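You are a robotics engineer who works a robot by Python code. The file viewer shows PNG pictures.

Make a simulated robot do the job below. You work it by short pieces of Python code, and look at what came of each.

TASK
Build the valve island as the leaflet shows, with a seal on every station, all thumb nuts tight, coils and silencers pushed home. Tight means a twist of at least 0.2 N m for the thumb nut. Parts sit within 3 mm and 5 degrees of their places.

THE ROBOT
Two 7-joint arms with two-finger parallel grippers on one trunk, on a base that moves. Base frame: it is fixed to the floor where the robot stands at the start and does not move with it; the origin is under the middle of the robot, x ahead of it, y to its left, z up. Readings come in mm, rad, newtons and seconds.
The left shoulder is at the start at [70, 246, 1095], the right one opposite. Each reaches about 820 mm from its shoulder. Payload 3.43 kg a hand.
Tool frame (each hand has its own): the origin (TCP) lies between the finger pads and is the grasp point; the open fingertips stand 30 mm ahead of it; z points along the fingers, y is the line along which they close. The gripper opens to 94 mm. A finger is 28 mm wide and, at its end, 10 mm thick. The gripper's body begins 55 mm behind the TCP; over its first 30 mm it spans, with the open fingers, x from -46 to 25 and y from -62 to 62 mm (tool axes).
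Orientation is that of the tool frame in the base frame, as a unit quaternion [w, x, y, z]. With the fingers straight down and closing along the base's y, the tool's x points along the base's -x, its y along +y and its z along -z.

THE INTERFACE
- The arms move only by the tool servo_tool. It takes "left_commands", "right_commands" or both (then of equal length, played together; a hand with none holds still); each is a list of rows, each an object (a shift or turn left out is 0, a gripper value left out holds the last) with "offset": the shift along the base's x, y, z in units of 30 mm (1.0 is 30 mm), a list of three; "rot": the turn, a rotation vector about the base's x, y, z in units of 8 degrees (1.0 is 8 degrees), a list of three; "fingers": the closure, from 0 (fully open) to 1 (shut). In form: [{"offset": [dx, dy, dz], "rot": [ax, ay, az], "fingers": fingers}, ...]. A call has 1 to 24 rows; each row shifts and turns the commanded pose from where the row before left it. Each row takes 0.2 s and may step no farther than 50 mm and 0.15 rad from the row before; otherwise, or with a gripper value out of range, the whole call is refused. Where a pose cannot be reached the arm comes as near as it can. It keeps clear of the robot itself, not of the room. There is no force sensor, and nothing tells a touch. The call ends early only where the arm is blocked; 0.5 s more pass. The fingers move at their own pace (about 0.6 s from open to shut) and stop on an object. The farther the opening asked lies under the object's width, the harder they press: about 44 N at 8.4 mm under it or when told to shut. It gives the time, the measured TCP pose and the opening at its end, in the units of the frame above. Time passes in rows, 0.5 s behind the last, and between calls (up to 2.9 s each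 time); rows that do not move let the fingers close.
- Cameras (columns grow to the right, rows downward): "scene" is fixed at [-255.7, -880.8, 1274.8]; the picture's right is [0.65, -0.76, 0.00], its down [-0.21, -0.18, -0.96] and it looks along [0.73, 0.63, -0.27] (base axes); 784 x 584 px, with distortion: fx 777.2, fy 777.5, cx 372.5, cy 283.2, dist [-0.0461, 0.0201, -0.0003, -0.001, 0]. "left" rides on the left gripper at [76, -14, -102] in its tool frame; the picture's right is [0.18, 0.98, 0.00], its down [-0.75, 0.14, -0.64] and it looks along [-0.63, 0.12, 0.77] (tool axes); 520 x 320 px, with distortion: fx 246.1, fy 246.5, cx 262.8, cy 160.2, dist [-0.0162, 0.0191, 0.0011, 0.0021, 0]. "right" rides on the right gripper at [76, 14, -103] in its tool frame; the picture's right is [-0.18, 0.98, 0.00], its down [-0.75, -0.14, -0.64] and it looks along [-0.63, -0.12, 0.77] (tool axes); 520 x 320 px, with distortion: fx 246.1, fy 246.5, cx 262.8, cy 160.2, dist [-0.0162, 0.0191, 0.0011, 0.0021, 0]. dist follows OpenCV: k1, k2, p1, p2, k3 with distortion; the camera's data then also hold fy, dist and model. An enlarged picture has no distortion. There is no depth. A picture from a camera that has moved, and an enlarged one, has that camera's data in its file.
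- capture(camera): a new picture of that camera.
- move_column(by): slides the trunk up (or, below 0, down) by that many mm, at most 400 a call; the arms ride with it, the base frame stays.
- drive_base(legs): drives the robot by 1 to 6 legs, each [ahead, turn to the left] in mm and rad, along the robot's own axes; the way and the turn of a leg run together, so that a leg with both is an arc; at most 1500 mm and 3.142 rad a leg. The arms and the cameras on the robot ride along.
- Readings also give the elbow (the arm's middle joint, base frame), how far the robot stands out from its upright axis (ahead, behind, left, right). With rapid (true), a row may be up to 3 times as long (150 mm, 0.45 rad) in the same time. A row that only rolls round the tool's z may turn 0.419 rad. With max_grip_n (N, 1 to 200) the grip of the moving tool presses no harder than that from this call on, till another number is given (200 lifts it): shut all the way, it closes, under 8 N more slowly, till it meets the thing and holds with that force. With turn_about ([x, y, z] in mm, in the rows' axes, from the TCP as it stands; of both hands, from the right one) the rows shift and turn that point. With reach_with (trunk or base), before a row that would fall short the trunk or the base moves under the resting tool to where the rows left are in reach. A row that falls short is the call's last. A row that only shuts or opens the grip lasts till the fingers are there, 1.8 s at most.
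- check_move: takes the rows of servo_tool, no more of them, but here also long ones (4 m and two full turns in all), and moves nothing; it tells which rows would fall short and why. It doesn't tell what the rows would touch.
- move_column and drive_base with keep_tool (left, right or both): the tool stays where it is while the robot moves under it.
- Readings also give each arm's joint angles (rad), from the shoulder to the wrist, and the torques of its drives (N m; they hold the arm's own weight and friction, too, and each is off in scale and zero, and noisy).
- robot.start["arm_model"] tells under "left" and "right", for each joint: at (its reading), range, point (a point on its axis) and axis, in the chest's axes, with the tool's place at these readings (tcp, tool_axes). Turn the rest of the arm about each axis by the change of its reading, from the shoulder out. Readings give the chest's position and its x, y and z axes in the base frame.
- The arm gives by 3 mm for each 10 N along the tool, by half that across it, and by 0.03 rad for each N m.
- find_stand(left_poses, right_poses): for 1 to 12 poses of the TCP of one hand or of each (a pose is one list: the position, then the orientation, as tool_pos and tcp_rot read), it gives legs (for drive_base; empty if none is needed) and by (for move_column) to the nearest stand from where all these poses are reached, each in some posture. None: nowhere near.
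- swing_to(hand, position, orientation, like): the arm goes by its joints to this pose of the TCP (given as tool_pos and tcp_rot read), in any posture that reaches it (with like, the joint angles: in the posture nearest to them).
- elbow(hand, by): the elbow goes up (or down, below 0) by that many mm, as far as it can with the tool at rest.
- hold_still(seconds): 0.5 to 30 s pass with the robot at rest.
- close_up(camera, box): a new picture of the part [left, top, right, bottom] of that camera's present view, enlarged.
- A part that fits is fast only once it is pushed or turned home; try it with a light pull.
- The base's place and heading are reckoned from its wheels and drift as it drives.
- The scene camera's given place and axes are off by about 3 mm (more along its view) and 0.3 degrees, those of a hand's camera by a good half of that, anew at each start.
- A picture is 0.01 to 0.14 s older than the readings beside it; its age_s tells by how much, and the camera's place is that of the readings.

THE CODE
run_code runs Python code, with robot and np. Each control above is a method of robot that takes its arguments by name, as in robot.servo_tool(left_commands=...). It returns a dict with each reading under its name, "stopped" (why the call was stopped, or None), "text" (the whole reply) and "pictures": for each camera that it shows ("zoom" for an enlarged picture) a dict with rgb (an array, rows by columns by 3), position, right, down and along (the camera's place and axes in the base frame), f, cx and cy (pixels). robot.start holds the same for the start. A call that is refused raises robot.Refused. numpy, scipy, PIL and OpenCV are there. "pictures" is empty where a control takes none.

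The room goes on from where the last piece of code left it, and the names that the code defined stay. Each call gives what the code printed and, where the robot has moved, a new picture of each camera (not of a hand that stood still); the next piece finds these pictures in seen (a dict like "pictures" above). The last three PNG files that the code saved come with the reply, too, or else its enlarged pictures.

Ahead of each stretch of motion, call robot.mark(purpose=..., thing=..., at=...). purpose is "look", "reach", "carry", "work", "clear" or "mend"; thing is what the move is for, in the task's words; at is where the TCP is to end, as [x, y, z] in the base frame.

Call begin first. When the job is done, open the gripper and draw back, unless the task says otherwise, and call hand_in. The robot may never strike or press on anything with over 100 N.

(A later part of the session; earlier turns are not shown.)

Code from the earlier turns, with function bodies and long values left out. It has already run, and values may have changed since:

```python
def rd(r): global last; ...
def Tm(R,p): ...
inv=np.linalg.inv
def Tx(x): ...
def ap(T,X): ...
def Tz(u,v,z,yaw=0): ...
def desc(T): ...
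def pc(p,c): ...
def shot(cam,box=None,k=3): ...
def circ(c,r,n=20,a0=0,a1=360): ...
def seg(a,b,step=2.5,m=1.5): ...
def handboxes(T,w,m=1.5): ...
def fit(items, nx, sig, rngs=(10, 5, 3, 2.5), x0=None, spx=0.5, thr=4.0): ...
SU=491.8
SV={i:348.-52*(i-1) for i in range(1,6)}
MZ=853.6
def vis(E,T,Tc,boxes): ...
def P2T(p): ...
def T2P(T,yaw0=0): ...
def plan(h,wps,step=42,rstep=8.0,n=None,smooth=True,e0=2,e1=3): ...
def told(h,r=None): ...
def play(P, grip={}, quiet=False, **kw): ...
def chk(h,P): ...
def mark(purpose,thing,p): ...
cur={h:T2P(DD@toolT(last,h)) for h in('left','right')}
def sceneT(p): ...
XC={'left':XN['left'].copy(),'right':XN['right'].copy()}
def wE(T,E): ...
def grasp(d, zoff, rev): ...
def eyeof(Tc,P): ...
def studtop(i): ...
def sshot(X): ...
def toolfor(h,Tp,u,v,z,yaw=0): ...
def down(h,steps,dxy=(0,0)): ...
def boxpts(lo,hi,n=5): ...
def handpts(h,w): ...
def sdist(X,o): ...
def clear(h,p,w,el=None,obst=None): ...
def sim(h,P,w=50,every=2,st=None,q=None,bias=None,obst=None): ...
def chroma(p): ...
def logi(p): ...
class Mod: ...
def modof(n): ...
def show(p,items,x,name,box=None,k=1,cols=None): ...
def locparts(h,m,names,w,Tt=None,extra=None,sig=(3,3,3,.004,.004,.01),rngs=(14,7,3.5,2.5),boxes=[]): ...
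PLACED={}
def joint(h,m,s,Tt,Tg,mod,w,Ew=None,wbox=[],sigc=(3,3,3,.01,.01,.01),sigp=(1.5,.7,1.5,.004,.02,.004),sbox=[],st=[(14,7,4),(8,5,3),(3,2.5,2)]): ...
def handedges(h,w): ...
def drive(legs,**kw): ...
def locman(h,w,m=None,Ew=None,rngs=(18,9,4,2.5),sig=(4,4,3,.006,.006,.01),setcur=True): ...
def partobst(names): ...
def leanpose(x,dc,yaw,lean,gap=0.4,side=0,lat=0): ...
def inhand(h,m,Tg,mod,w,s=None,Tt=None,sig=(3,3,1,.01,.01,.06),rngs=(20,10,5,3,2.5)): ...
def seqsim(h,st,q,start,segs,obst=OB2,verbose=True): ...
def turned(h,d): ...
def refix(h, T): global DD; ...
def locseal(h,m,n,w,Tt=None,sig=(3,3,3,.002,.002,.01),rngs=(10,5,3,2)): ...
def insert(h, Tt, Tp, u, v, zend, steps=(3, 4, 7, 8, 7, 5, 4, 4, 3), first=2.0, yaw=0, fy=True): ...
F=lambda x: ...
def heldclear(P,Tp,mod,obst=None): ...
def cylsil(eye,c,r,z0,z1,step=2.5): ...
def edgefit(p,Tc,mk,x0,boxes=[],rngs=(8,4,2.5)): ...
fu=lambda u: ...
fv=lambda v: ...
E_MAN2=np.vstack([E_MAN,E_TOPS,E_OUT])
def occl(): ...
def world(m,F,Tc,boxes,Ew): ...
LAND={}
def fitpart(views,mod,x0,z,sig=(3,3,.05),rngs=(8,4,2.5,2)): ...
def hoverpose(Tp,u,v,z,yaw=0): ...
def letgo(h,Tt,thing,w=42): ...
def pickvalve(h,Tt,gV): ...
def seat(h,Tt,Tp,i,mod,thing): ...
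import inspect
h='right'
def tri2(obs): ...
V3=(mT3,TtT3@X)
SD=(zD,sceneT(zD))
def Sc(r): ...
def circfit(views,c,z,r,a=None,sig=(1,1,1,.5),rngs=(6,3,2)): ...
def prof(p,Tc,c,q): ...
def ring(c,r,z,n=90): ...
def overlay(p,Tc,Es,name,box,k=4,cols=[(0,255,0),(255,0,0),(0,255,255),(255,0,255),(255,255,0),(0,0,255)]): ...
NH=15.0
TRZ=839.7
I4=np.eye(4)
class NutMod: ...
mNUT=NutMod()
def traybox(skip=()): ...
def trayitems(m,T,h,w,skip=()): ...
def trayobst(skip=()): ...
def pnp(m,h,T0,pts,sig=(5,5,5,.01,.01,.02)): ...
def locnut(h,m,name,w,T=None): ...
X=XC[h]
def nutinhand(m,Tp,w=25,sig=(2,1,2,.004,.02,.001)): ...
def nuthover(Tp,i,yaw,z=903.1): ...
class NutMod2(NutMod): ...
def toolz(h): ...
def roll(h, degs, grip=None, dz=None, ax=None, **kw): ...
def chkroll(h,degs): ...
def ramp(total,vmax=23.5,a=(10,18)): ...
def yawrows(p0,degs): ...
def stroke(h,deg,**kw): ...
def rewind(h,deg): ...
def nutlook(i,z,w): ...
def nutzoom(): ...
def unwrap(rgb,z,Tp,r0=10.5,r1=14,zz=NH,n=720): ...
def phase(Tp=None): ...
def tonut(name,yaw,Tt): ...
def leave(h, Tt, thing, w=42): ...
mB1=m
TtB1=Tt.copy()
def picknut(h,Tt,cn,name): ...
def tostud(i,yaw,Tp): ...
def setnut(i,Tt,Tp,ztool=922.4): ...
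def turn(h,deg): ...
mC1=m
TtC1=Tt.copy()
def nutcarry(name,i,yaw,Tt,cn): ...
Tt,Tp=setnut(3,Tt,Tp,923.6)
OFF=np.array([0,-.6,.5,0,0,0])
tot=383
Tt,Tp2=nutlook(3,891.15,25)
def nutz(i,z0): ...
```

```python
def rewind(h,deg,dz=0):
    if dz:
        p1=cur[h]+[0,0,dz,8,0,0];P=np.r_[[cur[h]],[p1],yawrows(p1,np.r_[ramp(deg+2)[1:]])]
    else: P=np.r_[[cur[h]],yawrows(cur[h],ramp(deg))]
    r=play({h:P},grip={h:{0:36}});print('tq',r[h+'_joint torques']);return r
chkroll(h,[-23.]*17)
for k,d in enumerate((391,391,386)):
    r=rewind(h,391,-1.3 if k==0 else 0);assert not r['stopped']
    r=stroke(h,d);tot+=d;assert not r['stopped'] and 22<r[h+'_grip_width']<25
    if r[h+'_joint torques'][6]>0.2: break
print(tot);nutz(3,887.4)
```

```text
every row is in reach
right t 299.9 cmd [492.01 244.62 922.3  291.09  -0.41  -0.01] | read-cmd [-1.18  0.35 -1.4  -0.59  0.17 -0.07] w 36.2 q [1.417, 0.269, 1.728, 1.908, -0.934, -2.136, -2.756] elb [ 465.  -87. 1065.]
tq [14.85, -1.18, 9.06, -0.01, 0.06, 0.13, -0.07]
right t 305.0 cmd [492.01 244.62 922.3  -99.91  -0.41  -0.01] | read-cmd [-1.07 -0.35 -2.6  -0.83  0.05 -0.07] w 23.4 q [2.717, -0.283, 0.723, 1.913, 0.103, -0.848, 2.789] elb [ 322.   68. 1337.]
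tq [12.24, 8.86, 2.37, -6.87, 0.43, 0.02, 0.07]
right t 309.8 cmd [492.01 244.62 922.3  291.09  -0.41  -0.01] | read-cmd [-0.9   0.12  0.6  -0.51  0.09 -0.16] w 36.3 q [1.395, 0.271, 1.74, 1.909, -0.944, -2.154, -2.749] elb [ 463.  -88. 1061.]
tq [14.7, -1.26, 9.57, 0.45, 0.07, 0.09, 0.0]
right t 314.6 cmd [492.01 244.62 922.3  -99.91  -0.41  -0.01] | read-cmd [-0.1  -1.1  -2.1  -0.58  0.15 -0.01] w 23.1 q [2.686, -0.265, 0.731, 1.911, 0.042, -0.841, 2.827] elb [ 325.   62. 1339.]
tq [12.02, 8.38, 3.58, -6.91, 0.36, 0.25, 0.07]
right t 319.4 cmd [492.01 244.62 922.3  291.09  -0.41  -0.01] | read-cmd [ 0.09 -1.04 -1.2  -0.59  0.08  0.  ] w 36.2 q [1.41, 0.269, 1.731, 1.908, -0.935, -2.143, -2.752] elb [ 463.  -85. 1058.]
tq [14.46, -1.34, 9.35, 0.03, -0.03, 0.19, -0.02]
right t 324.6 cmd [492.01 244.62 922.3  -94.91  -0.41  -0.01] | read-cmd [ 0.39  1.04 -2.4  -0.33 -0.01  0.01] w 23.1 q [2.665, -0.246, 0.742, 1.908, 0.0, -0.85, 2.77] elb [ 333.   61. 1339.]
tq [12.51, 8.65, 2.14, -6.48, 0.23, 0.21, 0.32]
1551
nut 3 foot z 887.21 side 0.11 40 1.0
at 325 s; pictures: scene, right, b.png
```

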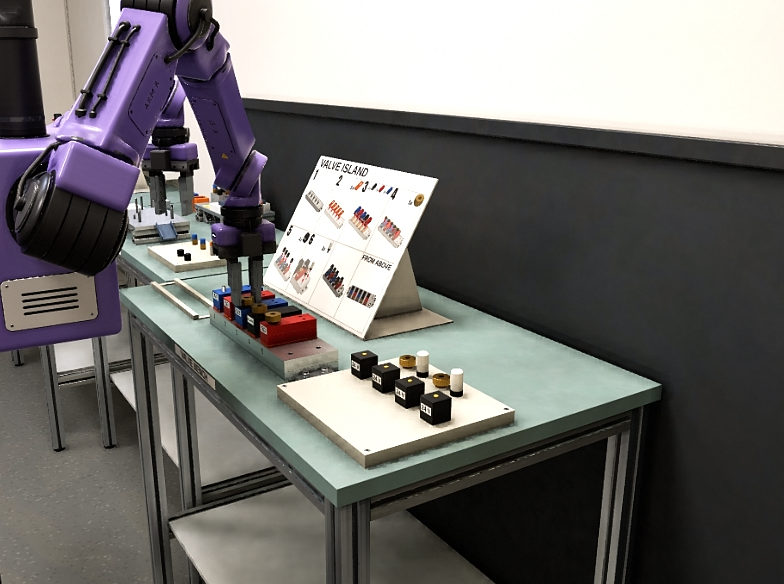

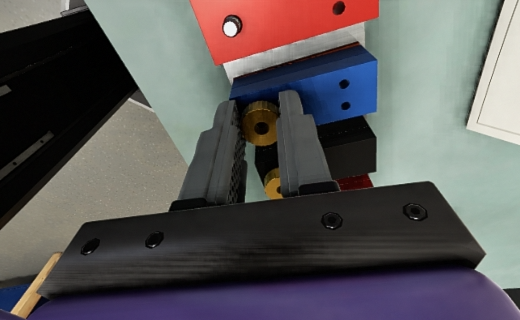

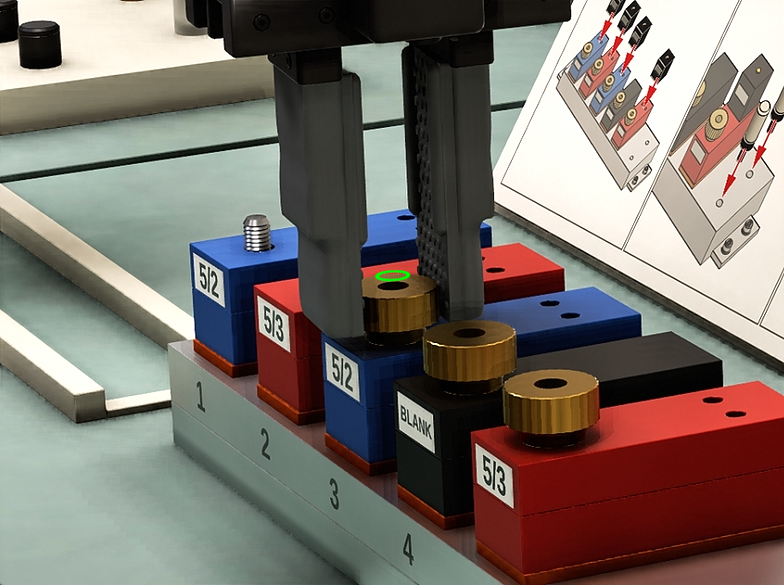

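```python
chkroll(h,[12])
r=play({h:yawrows(cur[h],[-12])});tot+=12;print(tot,r[h+'_joint torques'])
print(told('left'),cur['left'],last['left_grip_width'],last['left_elbow'])
TL=P2T(told('left'))
print(np.round([ap(TL,p) for p in ([0,0,30],[0,40,30],[0,-40,30],[76,-14,-102],[0,0,-190],[0,47,-70],[0,-47,-70])]))
print(last['text'][-700:] if 'text' in last else '')
```

```text
every row is in reach
right t 325.4 cmd [ 492.01  244.62  922.3  -106.91   -0.41   -0.01] | read-cmd [ 0.73  0.94 -2.4   0.46 -0.05 -0.1 ] w 23.5 q [2.697, -0.274, 0.728, 1.911, 0.066, -0.84, 2.915] elb [ 325.   64. 1339.]
1563 [12.07, 8.75, 2.42, -6.63, 0.67, 0.03, 0.54]
[ 468.52  534.6  1027.4  -136.56   -0.45   -0.1 ] [ 466.95  532.93 1026.87 -136.48    0.01    0.21] 45.8 [453.3, 645.3, 1110.8]
[[ 469.  535.  997.]
 [ 496.  506.  997.]
 [ 441.  564.  997.]
 [ 513.  597. 1130.]
 [ 467.  534. 1217.]
 [ 500.  500. 1097.]
 [ 436.  568. 1097.]]

left_joint torques: [6.26, -8.33, 7.53, -2.77, 0.02, -0.18, -0.07]
left_elbow: [453.3, 645.3, 1110.8]
right_tool_pos: [546.6, 84.3, 919.9]
right_tcp_rot: [-0.001, 0.881, 0.473, 0.004]
right_grip_width: 23.5
right_joint angles: [2.697, -0.274, 0.728, 1.911, 0.066, -0.84, 2.915]
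right_joint torques: [12.07, 8.75, 2.42, -6.63, 0.67, 0.03, 0.54]
right_elbow: [332.5, -39.7, 1339.3]
right joints allow a turn about the tool's z of: [0.0, -6.283]
trunk travel left (down, up): [-684.0, 156.0]
robot x, y, heading: [184.4, 174.3, -0.345]
stands out: [427.0, 272.0, 604.0, 313.0]
chest position: [186.3, 171.4, 1103.5]
chest axes: [[0.9426, -0.3341, -0.001], [0.3341, 0.9426, -0.0004], [0.0011, 0.0, 1.0]]
at 325 s; pictures: scene, right
```

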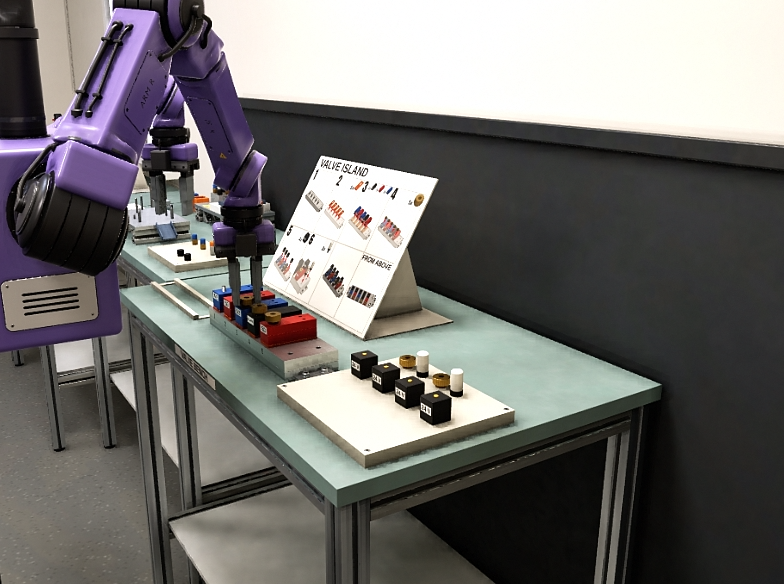

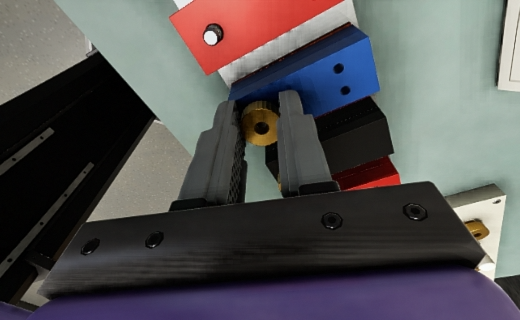

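```python
PLACED['n3']=(mNUT,Tz(SU,SV[3],887.3));LAND['n3']=(Tz(SU-.1,SV[3]-.15,887.3),circ([SU-.1,SV[3]-.15,887.3+NH],4.28,24))
for i in (2,1):
    p=cur[h]+[0,SV[i]-SV[3],0,0,0,0];p[3]=100
    P=np.r_[[cur[h]+[0,0,30,100,0,0]],[p],yawrows(p,[-23]*6+[-10]*4+[-5]*8)]
    print(i,P[2:,3]);chk(h,P)
    P=np.r_[[cur[h]+[0,0,30,100,0,0]],[p],yawrows(p,[23]*7+[10]*2+[5]*8)]
    print(i,P[2:,3]);chk(h,P)
```

```text
2 [  77.   54.   31.    8.  -15.  -38.  -48.  -58.  -68.  -78.  -83.  -88.  -93.  -98. -103. -108. -113. -118.]
right 20 right hand would fall short: row 16, 17, 18, 19, 20 (row 16: the arm would meet the robot's body; short by 0.0 mm and 0.087 rad; another posture of the arm reaches the last pose; with reach_with the robot looks for a place from which the rows are in reach)
2 [123. 146. 169. 192. 215. 238. 261. 271. 281. 286. 291. 296. 301. 306. 311. 316. 321.]
right 19 every row is in reach
1 [  77.   54.   31.    8.  -15.  -38.  -48.  -58.  -68.  -78.  -83.  -88.  -93.  -98. -103. -108. -113. -118.]
right 20 right hand would fall short: row 13, 14, 15, 16, 17, 18, 19, 20 (row 13: the arm would meet the robot's body; short by 0.0 mm and 0.07 rad; another posture of the arm reaches the last pose; with reach_with the robot looks for a place from which the rows are in reach)
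1 [123. 146. 169. 192. 215. 238. 261. 271. 281. 286. 291. 296. 301. 306. 311. 316. 321.]
right 19 every row is in reach
at 325 s; pictures: scene
```

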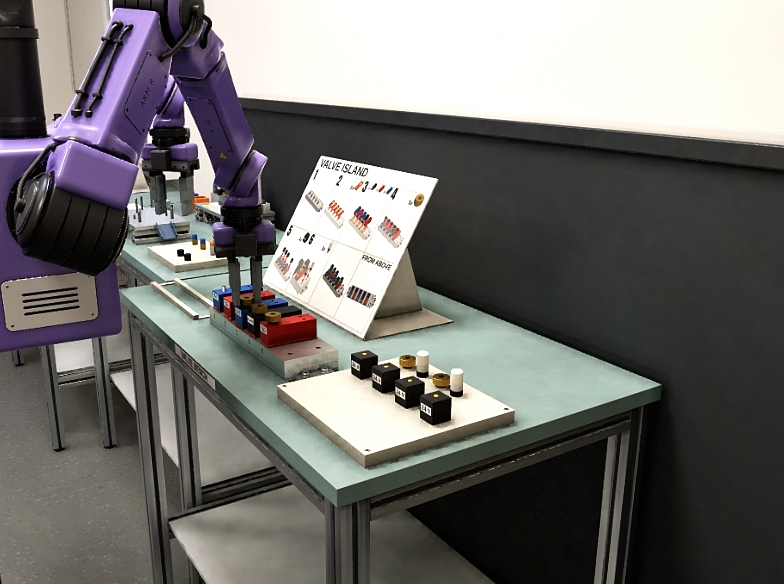

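```python
VB1=(mB1,TtB1@X);VC1=(mC1,TtC1@X)
print('s1 top',tri2([(*SD,(386.5,184)),(*VB1,(169,478))]))
print('s2 top',tri2([(*SD,(591,290)),(*VC1,(72,407))]))
def silmodel(eye,r=7.5,rc=8.0,hc=7.5,H=35.):
    return np.r_[cylsil(eye,[0,0],r,hc+1,H-1,2.)],np.r_[cylsil(eye,[0,0],rc,1,hc-1,1.5)]
for n,c0,vs in (('s1',(631,-66),[SD,VB1,V3]),('s2',(631,-146),[SD,VC1])):
    for part,(r0,z0,z1) in {'body':(7.5,9,33),'collar':(8,1.5,6)}.items():
        it=[]
        for p,Tc in vs:
            E=cylsil(Tc[:3,3]-np.r_[c0,TRZ],[0,0],r0,z0,z1,1.);E[:,:2]/=r0
            it.append((p,(lambda x,Tc=Tc: inv(Tc)@Tz(c0[0]+x[0],c0[1]+x[1],TRZ)@Sc(r0+x[2])),E))
        x,i=fit(it,3,np.array([3,3,.5]),(14,8,4,2.5));print(n,part,np.round(np.r_[c0,r0]+x,2),i)
```

```text
s1 top (array([632.08, -64.75, 875.75]), [array([-0.1,  0.1]), array([-0.2,  0.1])])
s2 top (array([ 630.95, -146.02,  876.5 ]), [array([-0.6,  0.7]), array([-1.4,  0.3])])
s1 body [632.96 -64.34   8.47] {'n': 139, 'of': 144, 'med': 0.48, 'inl': 0.72, 'sd': array([0.03, 0.02, 0.02])}
s1 collar [632.84 -64.14   8.84] {'n': 24, 'of': 24, 'med': 0.32, 'inl': 0.83, 'sd': array([0.06, 0.06, 0.04])}
s2 body [ 632.09 -145.02    8.44] {'n': 94, 'of': 96, 'med': 0.13, 'inl': 0.87, 'sd': array([0.05, 0.03, 0.01])}
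s2 collar [ 632.26 -144.83    8.87] {'n': 15, 'of': 16, 'med': 0.18, 'inl': 0.93, 'sd': array([0.11, 0.09, 0.03])}
at 325 s; pictures: none, as the robot has not moved
```

```python
SIL={'s1':(632.9,-64.3),'s2':(632.2,-145.0)}
Tt,Tp2=nutlook(3,887.25,25)
if abs((Tt@Tp2)[2,3]-887.25)>.5: Tt=P2T(told(h)+[0,-.6,1.2,0,0,0])
gN,c,wps=tonut('D',90,Tt)
sv=cur[h].copy();cur[h]=c.copy();P=plan(h,wps,rstep=8.4);sim(h,np.r_[P,[gN]],42,every=3,obst=trayobst('D'));chk(h,P);cur[h]=sv
leave(h,Tt,'thumb nut')
P=plan(h,wps,rstep=8.4);print(len(P))
mark('reach','thumb nut',gN)
r=play({h:P})
m=shot(h);Tt,cn=locnut(h,m,'D',42)
```

```text
tool [ 492.3   244.85  921.62 -106.17   -0.44   -0.08] d [ 0.28  0.23 -0.69  0.74 -0.03 -0.06]
in hand [ -1.58  -0.33  34.39 179.06  -0.38  73.56] {'n': 152, 'of': 181, 'med': 0.14, 'inl': 0.93, 'sd': array([0.11, 0.05, 0.11, 0.06, 0.08, 0.11])}
PART [491.65 243.67 887.22  -0.54   0.19   0.27]
0 [ 492.  245.  939. -102.   -0.   -0.] [ 2.72 -0.24  0.74  1.91  0.08 -0.89  2.85] 0.0 elb [ 318.   57. 1347.] [(7.4, 'fingers', 'studs'), (20.9, 'fingers', 'valves')]
3 [503. 224. 954. -77.  -0.  -0.] [ 2.74 -0.18  0.71  1.92  0.08 -0.94  2.38] 0.0 elb [ 316.   39. 1354.] [(21.0, 'fingers', 'studs'), (36.0, 'fingers', 'valves')]
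6 [523. 186. 955. -52.  -0.  -0.] [ 2.73 -0.12  0.61  1.94  0.06 -0.94  1.85] 0.0 elb [ 320.   21. 1356.] [(21.7, 'fingers', 'studs'), (36.6, 'fingers', 'valves')]
9 [546. 141. 955. -27.  -0.  -0.] [ 2.72 -0.07  0.5   1.94  0.05 -0.94  1.31] 0.0 elb [ 325.    1. 1356.] [(27.3, 'fingers', 'studs'), (37.0, 'fingers', 'valves')]
12 [568. 100. 955.  -2.   0.   0.] [ 2.7  -0.01  0.41  1.92  0.03 -0.95  0.77] 0.0 elb [ 332.  -17. 1353.] [(36.8, 'fingers', 'valves')]
15 [590.  57. 951.  23.   0.   0.] [ 2.66  0.04  0.31  1.88  0.02 -0.96  0.23] 0.0 elb [ 341.  -35. 1347.] []
18 [611.  16. 942.  48.   0.   0.] [ 2.6   0.08  0.23  1.82  0.   -0.97 -0.3 ] 0.0 elb [ 354.  -51. 1337.] []
21 [627. -14. 927.  73.   0.   0.] [ 2.54  0.12  0.17  1.76 -0.01 -0.96 -0.81] 0.0 elb [ 368.  -63. 1325.] [(29.7, 'fingers', 'c1'), (29.7, 'fingers', 's1')]
24 [633. -25. 894.  90.   0.   0.] [ 2.46  0.12  0.14  1.73 -0.04 -0.88 -1.15] 0.0 elb [ 386.  -65. 1308.] [(21.3, 'fingers', 's1'), (24.2, 'fingers', 'tray'), (25.4, 'fingers', 'c1'), (34.0, 'fingers', 'c2')]
25 [633. -25. 873.  90.   0.   0.] [ 2.41  0.11  0.14  1.72 -0.05 -0.83 -1.16] 0.0 elb [ 396.  -63. 1298.] [(3.2, 'fingers', 'tray'), (20.4, 'fingers', 'c1'), (20.6, 'fingers', 's1'), (29.7, 'fingers', 'c2')]
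right 25 every row is in reach
25
right t 332.9 cmd [633.  -25.3 894.2  90.    0.    0. ] | read-cmd [-3.55 -0.86  0.6  -0.73 -0.25 -0.04] w 42.5 q [2.0, 0.813, 1.0, 1.738, -0.869, -1.534, -0.346] elb [ 375. -229. 1171.]
tool [628.88 -26.77 894.71  89.57   0.03  -0.31] d [-4.12 -1.47  0.51 -0.43  0.03 -0.31] {'n': 116, 'of': 340, 'med': 0.29, 'inl': 0.84, 'sd': array([0.07, 0.1 , 0.09, 0.  , 0.  , 0.  ])}
nut [633.   -25.34] [ 0.   -0.04] {'n': 74, 'of': 74, 'med': 0.26, 'inl': 0.92, 'sd': array([0.02, 0.02])}
at 333 s; pictures: scene, right, b.png, a.png
```

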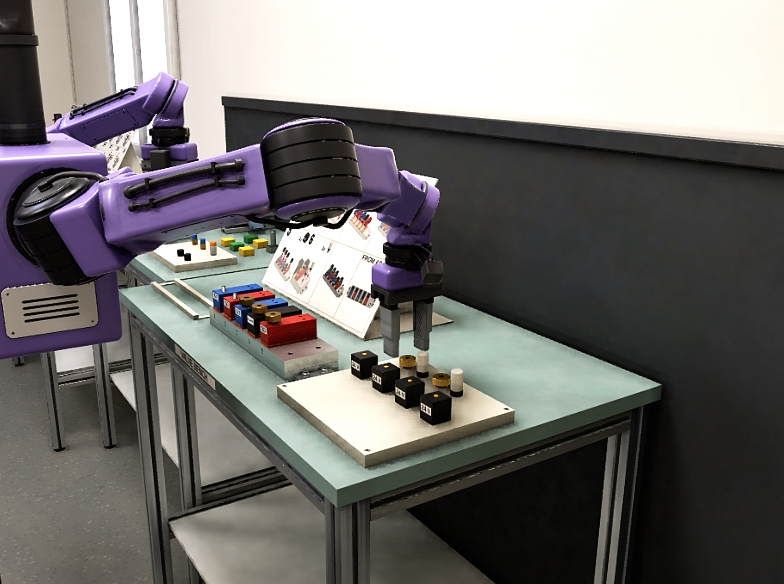

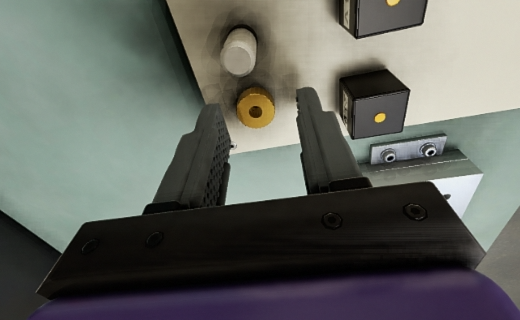

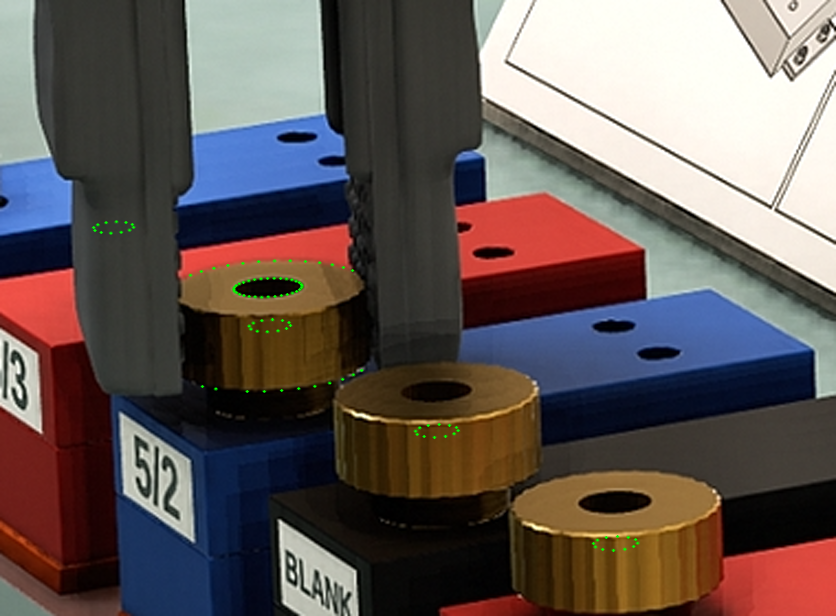

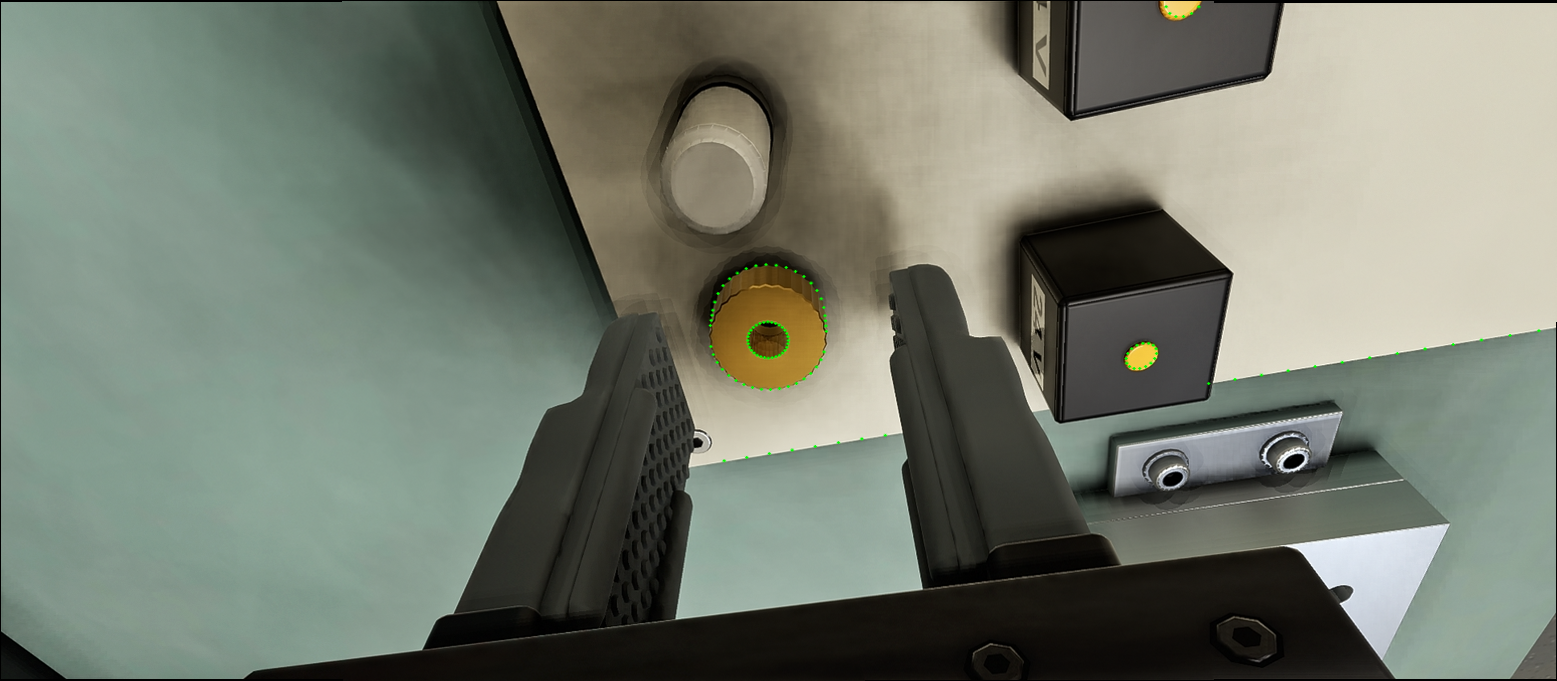

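```python
mD1=m;TtD1=Tt.copy()
Tt,Tp=nutcarry('D',2,289,Tt,cn)
```

```text
right t 334.7 cmd [633.12 -25.35 873.2   89.57   0.03  -0.31] | read-cmd [ 2.87  1.41 -2.   -0.2  -0.28  0.27] w 24.1 q [1.955, 0.784, 0.988, 1.707, -0.908, -1.48, -0.368] elb [ 388. -222. 1161.]
in hand [   0.75   -0.37   33.16 -179.99   -0.18  180.  ] {'n': 56, 'of': 60, 'med': 0.55, 'inl': 0.89, 'sd': array([0.14, 0.05, 0.22, 0.  , 0.  , 0.  ])}
26
0 [633. -25. 894.  93.   0.  -0.] [ 2.    0.8   1.    1.72 -0.86 -1.53 -0.41] 0.0 elb [ 379. -226. 1171.] [(16.8, 'fingers', 's1'), (23.4, 'fingers', 'tray'), (33.2, 'fingers', 'c1')]
5 [615.  17. 944. 134.   0.  -0.] [ 2.09  0.75  1.06  1.79 -0.75 -1.63 -0.98] 0.0 elb [ 380. -215. 1195.] []
10 [576. 106. 954. 174.   0.  -0.] [ 2.08  0.59  1.15  1.88 -0.72 -1.61 -1.46] 0.0 elb [ 404. -176. 1209.] [(36.4, 'fingers', 'valves')]
15 [541. 185. 955. 215.   0.   0.] [ 2.06  0.4   1.23  1.87 -0.71 -1.58 -1.99] 0.0 elb [ 428. -124. 1215.] [(24.6, 'fingers', 'studs'), (36.8, 'fingers', 'valves')]
20 [508. 259. 953. 256.   0.   0.] [ 2.03  0.18  1.3   1.8  -0.7  -1.57 -2.55] 0.0 elb [ 444.  -62. 1215.] [(19.7, 'fingers', 'studs'), (34.7, 'fingers', 'valves')]
25 [492. 295. 936. 289.   0.   0.] [ 1.88  0.09  1.41  1.74 -0.78 -1.66 -2.98] 0.0 elb [ 460.  -35. 1178.] [(3.3, 'fingers', 'studs'), (18.3, 'fingers', 'valves')]
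right 26 every row is in reach
right t 341.0 cmd [492.39 295.41 936.26 289.     0.     0.  ] | read-cmd [ 3.72  0.45  0.14 -0.45 -0.41  0.08] w 24.1 q [1.595, 0.099, 1.648, 1.724, -0.862, -2.012, -2.782] elb [ 473.  -40. 1097.]
[14.92, 0.1, 10.32, -0.75, -0.09, 0.17, -0.02]
tool [497.46 296.56 937.76 288.13  -1.48   0.38] d [ 5.07  1.14  1.51 -0.87 -1.48  0.38]
in hand [  0.93  -0.25  32.45 179.99   0.43 180.  ] {'n': 102, 'of': 149, 'med': 0.17, 'inl': 0.85, 'sd': array([0.13, 0.1 , 0.19, 0.12, 0.06, 0.16])}
PART [496.47 298.09 905.34  -0.39   1.05 -71.87]
at 341 s; pictures: scene, right, a.png, b.png
```

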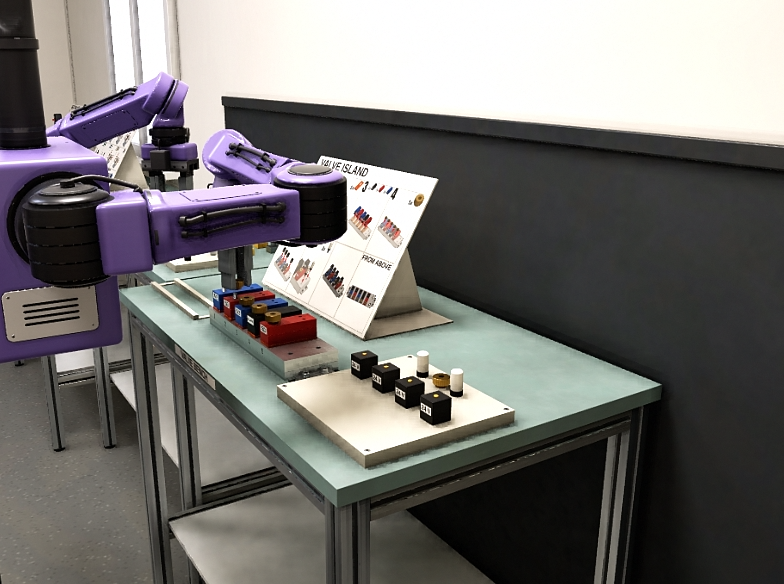

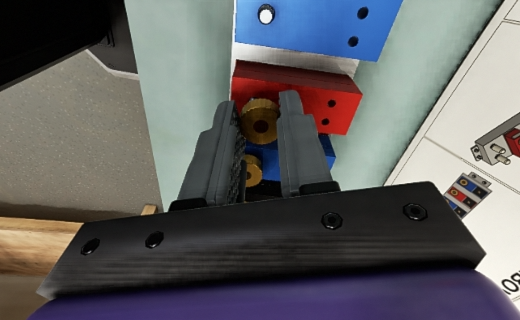

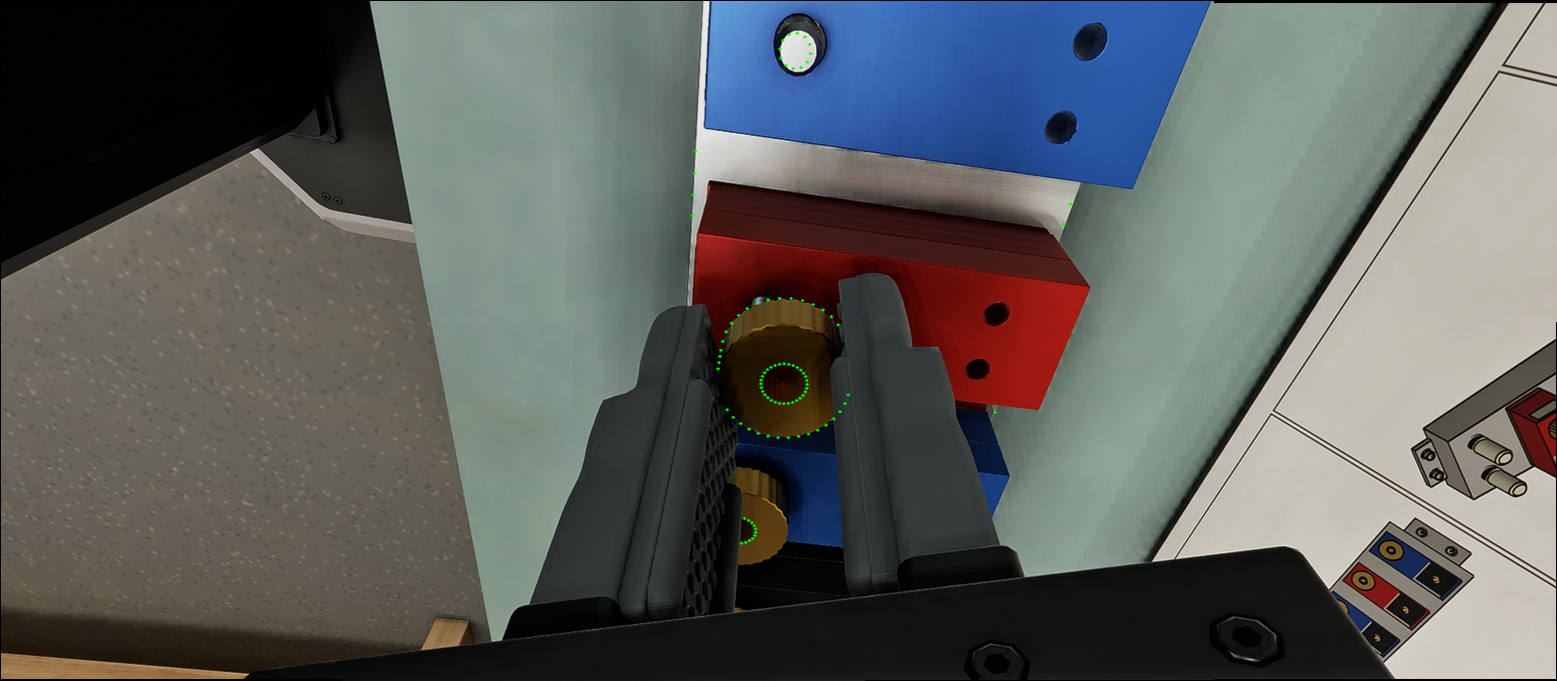

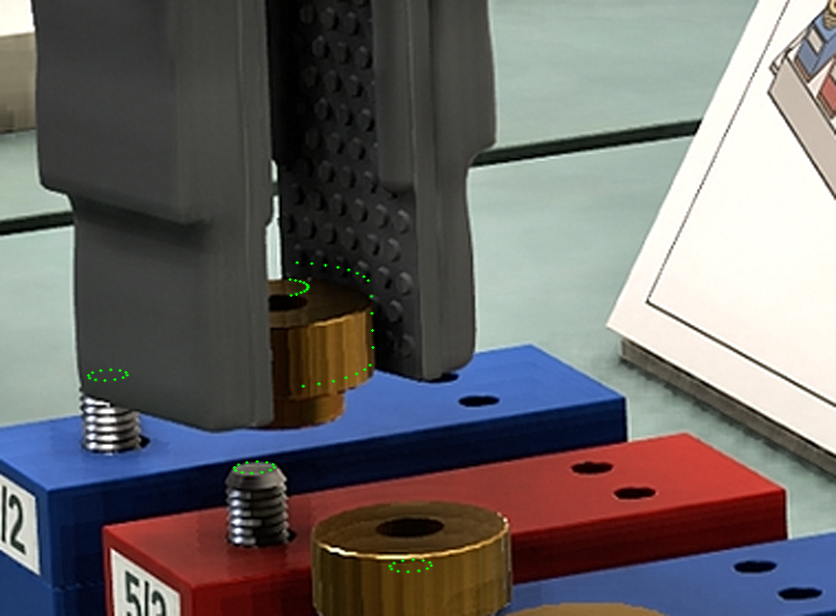

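```python
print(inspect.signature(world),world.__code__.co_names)
VP={i:np.array([SU,SV[i],0.]) for i in range(1,6)}   # valve poses (u,v,yaw)
VZ=MZ+4
def valveP(i,x=(0,0,0)): return Tz(VP[i][0]+x[0],VP[i][1]+x[1],VZ,VP[i][2]+np.degrees(x[2]))
def vtop(i):
    E=np.r_[seg(np.array([-16,-16,30.]),np.array([68,-16,30.]),4),seg(np.array([-16,16,30.]),np.array([68,16,30.]),4),seg(np.array([-16,-16,30.]),np.array([-16,16,30.]),4),seg(np.array([68,-16,30.]),np.array([68,16,30.]),4)]
    if i!=4: E=np.r_[E,circ([50,7,30],2.6,16),circ([50,-7,30],2.6,16)]
    return E
def wboxes(skip=None):
    B=[(valveP(i),(-15.5,-15.5,0),(67.5,15.5,29.5)) for i in VP]
    B+=[(P,*md.box) for n,(md,P) in PLACED.items() if n[0] in 'nc' or n.startswith('sil')]
    B+=[(Tz(SU,SV[i],887),(-3.5,-3.5,0),(3.5,3.5,9.5)) for i in VP]
    return B
def inpic(p,Tc,P,E,mg=4):
    c=ap(inv(Tc)@P,E[:,:3]);q=pc(p,c);H,W_=p['rgb'].shape[:2]
    return E[(c[:,2]>10)&(q[:,0]>mg)&(q[:,0]<W_-mg)&(q[:,1]>mg)&(q[:,1]<H-mg)]
def joint2(h,m,s,T0,Tp,mod,w,sigc=(3,3,3,.003,.003,.01),sigp=(.7,.5,1,.004,.01,.001),sigv=(.5,.5,.01),st=((18,10,5),(8,5,3),(3,2.5,2)),upd=False,quiet=False):
    X=XC[h];Ts=sceneT(s);x=np.zeros(27);sig=np.r_[sigc,sigp,np.tile(sigv,5)]
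    FT=lambda x:T0@Tx(x[:6]);FP=lambda x:Tp@Tx(x[6:12])
    for k,rg in enumerate(st):
        T=FT(x);P=T@FP(x);hb=handboxes(T,w);wb=wboxes();pb=[(P,*mod.box)];it=[];ns=0
        for p,Fc,Tc in ((m,lambda x:inv(FT(x)@X),T@X),(s,lambda x:inv(Ts),Ts)):
            if p is s: ns=len(it)
            if p is m:
                E=np.r_[E_MAN2,*[e for _,e in LAND.values()]];E=inpic(p,Tc,I4,E)
                if len(E):
                    E=vis(E,I4,Tc,hb+wb+pb)
                    if len(E): it.append((p,Fc,E))
            for i in VP:
                E=inpic(p,Tc,valveP(i),vtop(i))
                if len(E): E=vis(E,valveP(i),Tc,hb+wb+pb)
                if len(E): it.append((p,(lambda x,i=i,Fc=Fc:Fc(x)@valveP(i,x[9+3*i:12+3*i])),E))
            it+=[a for a in mod.items(p,(lambda x,Fc=Fc:Fc(x)@FT(x)@FP(x)),Tc,P,hb+wb) if len(a[2])]
        sg=sig.copy()
        if k==0: sg[3:5]=.0005;sg[12:]*=.3
        x,inf=fit(it,27,sg,rg,x0=x)
    T=FT(x);Tp=FP(x);inf['sd']=inf['sd'][:3]
    show(m,it[:ns],x,'a.png');q=pc(s,ap(inv(Ts),(T@Tp)[:3,3]));l=int(np.clip(q[0]-170,0,444));t=int(np.clip(q[1]-170,0,324));show(s,it[ns:],x,'b.png',box=(l,t,l+340,t+260),k=2.6)
    dv={i:np.round(VP[i]+x[9+3*i:12+3*i]*[1,1,180/np.pi],2) for i in VP}
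    if not quiet:
        print('tool',np.round(T2P(T,cur[h][3]),2),'vs told',np.round(T2P(T,cur[h][3])-told(h),2));print('in hand',desc(Tp),inf);print('valves',[list(map(float,v)) for v in dv.values()]);print('PART',desc(T@Tp))
    if upd: VP.update(dv)
    return T,Tp
m=shot(h);s=sshot([SU,SV[2],905])
Tp0=Tm(np.diag([-1.,1,-1]),[.75,-.35,33.1])
Tt,Tp=joint2(h,m,s,P2T(told(h)+OFF),Tp0,mNUT,24)
```

```text
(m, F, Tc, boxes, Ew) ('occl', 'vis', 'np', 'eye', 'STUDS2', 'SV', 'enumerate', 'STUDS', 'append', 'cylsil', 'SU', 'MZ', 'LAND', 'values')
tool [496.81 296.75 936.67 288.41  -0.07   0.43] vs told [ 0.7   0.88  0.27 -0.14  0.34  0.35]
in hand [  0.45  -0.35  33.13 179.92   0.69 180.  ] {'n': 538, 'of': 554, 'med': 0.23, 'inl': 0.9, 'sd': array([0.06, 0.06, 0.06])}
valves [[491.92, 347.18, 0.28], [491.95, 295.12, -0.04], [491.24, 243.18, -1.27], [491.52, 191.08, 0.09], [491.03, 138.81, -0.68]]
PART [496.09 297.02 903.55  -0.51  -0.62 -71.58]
at 341 s; pictures: a.png, b.png
```

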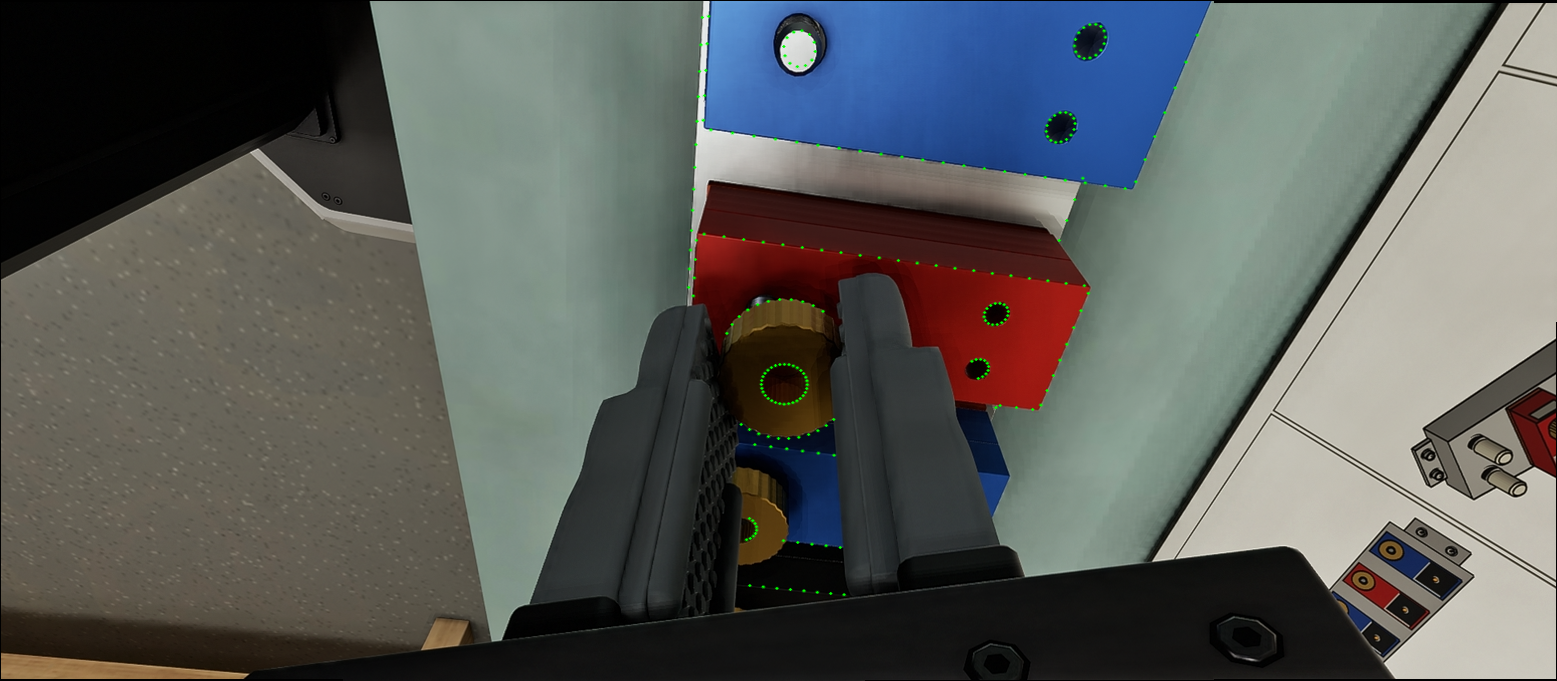

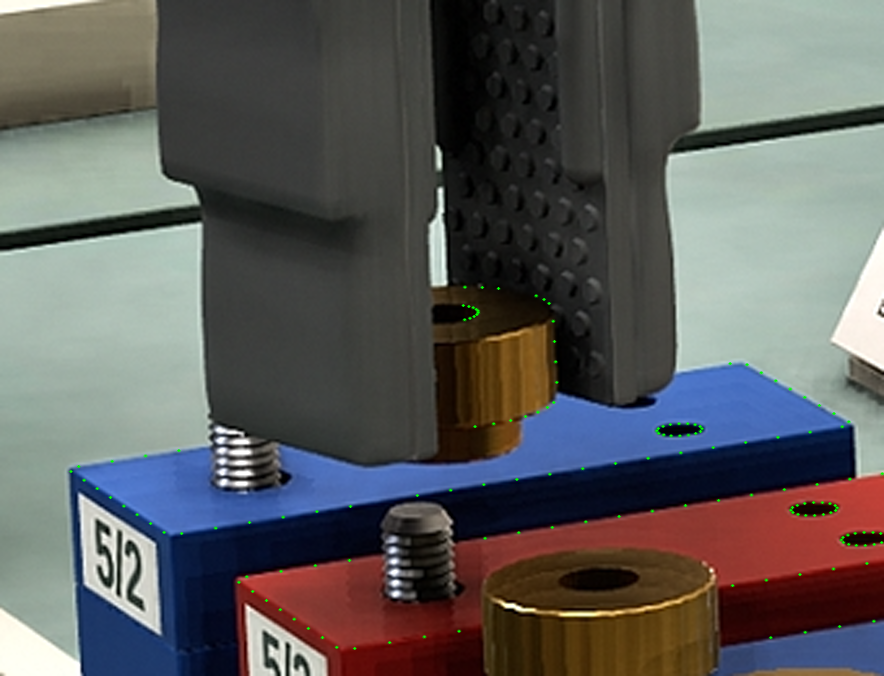

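```python
VZ=MZ+3.75
Tt,Tp=joint2(h,m,s,Tt,Tp,mNUT,24,upd=True)
def setnut(i,Tt,Tp,ztool):
    gap=(Tt@Tp)[2,3]-897.1
    r=insert(h,Tt,Tp,SU-.1,SV[i]-.1,ztool-Tp[2,3],steps=(1.5,3,3,2,1.5),first=float(np.clip(gap-3.3,0.3,4)),fy=False)
    print(r[h+'_joint torques'])
    m=shot(h);s=sshot([SU,SV[i],905])
    return joint2(h,m,s,P2T(cur[h]+[0,0,892.45+Tp[2,3]-ztool,0,0,0]),Tp,mNUT,24,sigc=(2,2,3,.003,.003,.006),sigp=(.5,.5,1,.004,.01,.001),sigv=(.2,.2,.003))
Tt,Tp=setnut(2,Tt,Tp,922.8)
chkroll(h,ramp(378))
```

```text
tool [497.17 297.68 936.74 288.31  -0.09   0.65] vs told [ 1.06  1.81  0.34 -0.25  0.31  0.58]
in hand [  0.2   -0.4   33.43 179.86   0.96 180.  ] {'n': 540, 'of': 553, 'med': 0.23, 'inl': 0.91, 'sd': array([0.06, 0.06, 0.06])}
valves [[492.19, 347.99, 0.24], [492.18, 295.88, -0.07], [491.54, 243.5, -0.82], [491.8, 191.55, 0.25], [491.33, 139.44, -0.64]]
PART [496.34 297.67 903.32  -0.8   -0.87 -71.68]
right t 342.4 cmd [492.52 295.91 922.79 288.31  -0.09   0.65] | read-cmd [-1.48 -0.24  1.91  0.41 -0.23 -0.66] w 24.1 q [1.576, 0.106, 1.632, 1.749, -0.897, -1.988, -2.782] elb [ 474.  -43. 1096.]
[12.63, -0.73, 6.75, -0.6, 0.36, 0.3, -0.02]
tool [492.57 295.82 925.78 288.33  -0.19   0.45] vs told [ 1.52  0.15  1.08 -0.38  0.14  0.45]
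in hand [  0.28  -0.42  33.57 179.87   0.78 180.  ] {'n': 515, 'of': 535, 'med': 0.24, 'inl': 0.89, 'sd': array([0.05, 0.05, 0.06])}
valves [[492.2, 347.96, 0.24], [492.18, 295.84, -0.07], [491.64, 243.6, -0.92], [491.83, 191.53, 0.26], [491.31, 139.44, -0.66]]
PART [491.8  295.97 892.21  -0.58  -0.59 -71.66]
every row is in reach
at 342 s; pictures: scene, right, a.png, b.png
```

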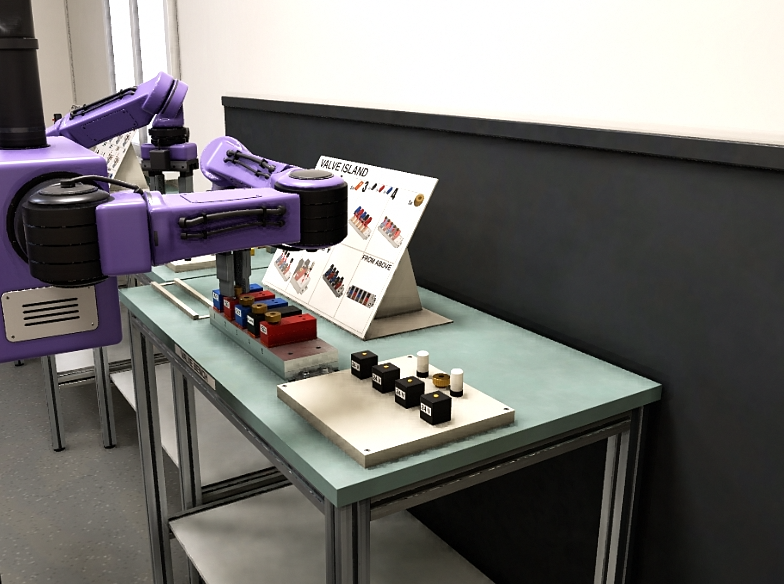

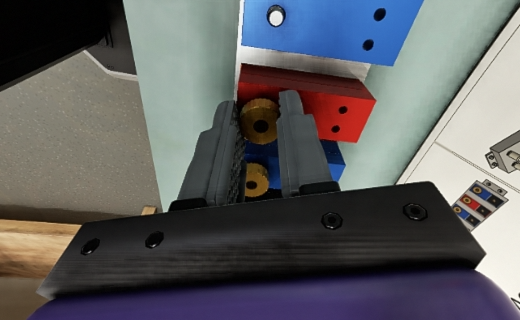

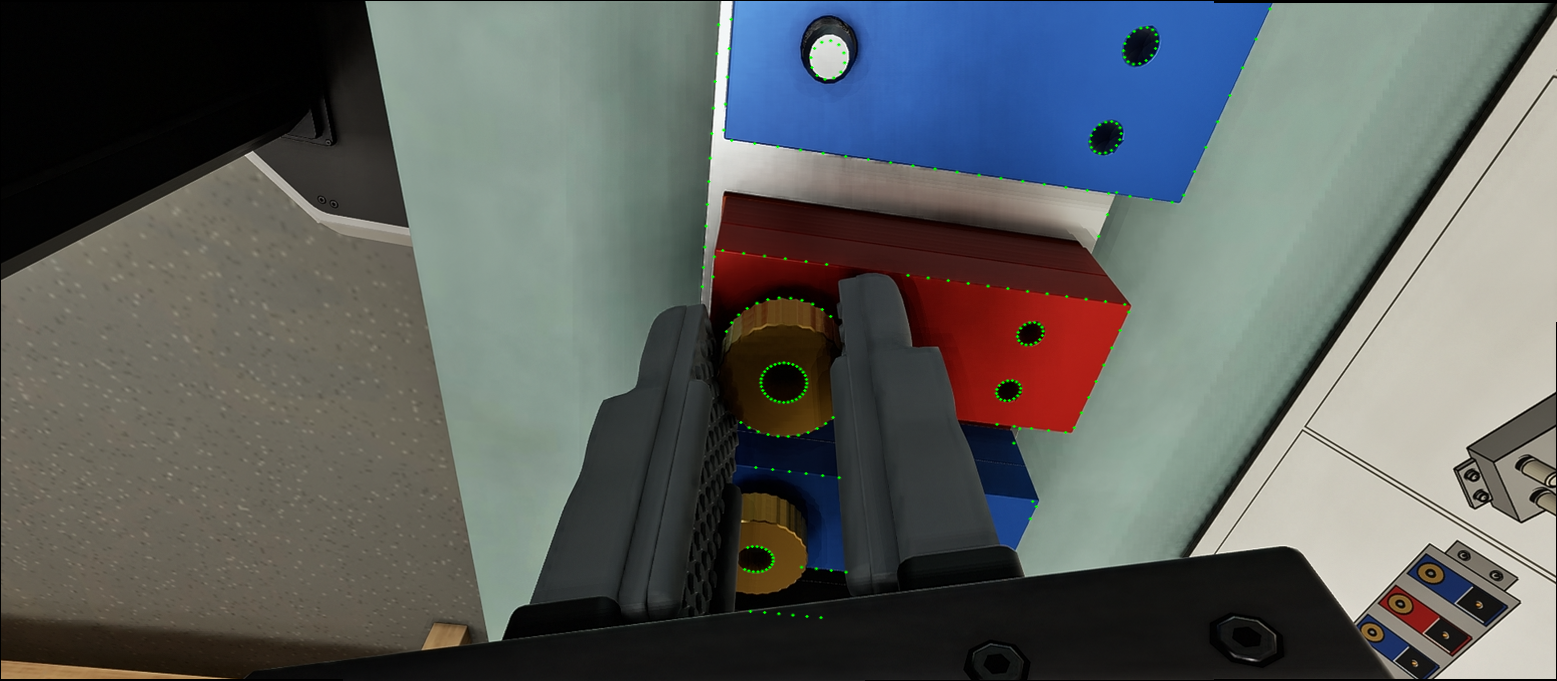

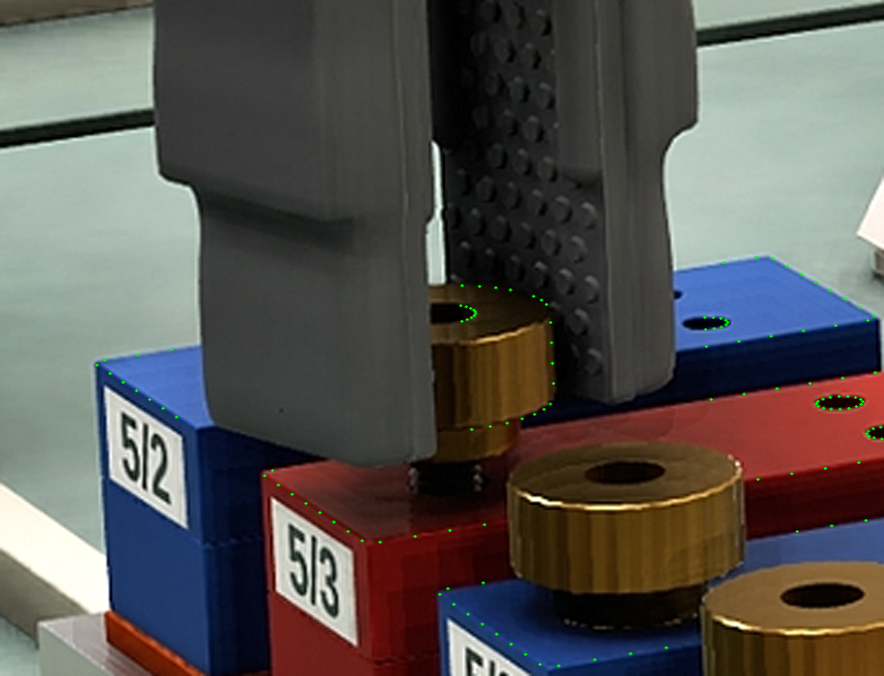

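```python
def nutz(i,z0):
    s=sshot([SU,SV[i],900]);Ts=sceneT(s);e=Ts[:3,3];n=np.r_[np.array([SU,SV[i]])-e[:2]];n/=np.linalg.norm(n);best=None
    for dz in (-1.5,0,1.5):
        it=[(s,lambda x,dz=dz: inv(Ts)@Tz(SU-.1+x[0]*n[1],SV[i]-.2-x[0]*n[0],z0+dz+NH+x[1]),circ([0,0,0],4.28,40))]
        x,inf=fit(it,2,np.array([.5,2.]),(7,4,2.5));sc=inf['n']*inf['inl']
        if best is None or sc>best[0]: best=(sc,z0+dz+x[1],x[0],inf,it,x)
    show(s,best[4],best[5],'b.png');print('nut',i,'foot z',round(best[1],2),'side',round(best[2],2),best[3]['n'],best[3]['inl']);return best[1]
mark('work','thumb nut',cur[h])
r=turn(h,378);tot=378
zf=nutz(2,891)
chkroll(h,ramp(-396))
```

```text
right t 346.5 cmd [492.52 295.91 922.79 -89.69  -0.09   0.65] | read-cmd [-0.98 -0.5   0.81  0.28 -0.04 -0.47] w 24.1 q [2.559, -0.253, 0.867, 1.749, -0.108, -1.007, 2.897] elb [ 353.   60. 1308.]
tq [11.3, 7.47, 3.2, -5.38, 0.12, 0.25, 0.09]
nut 2 foot z 891.04 side 0.11 40 1.0
every row is in reach
at 346 s; pictures: scene, right, b.png
```

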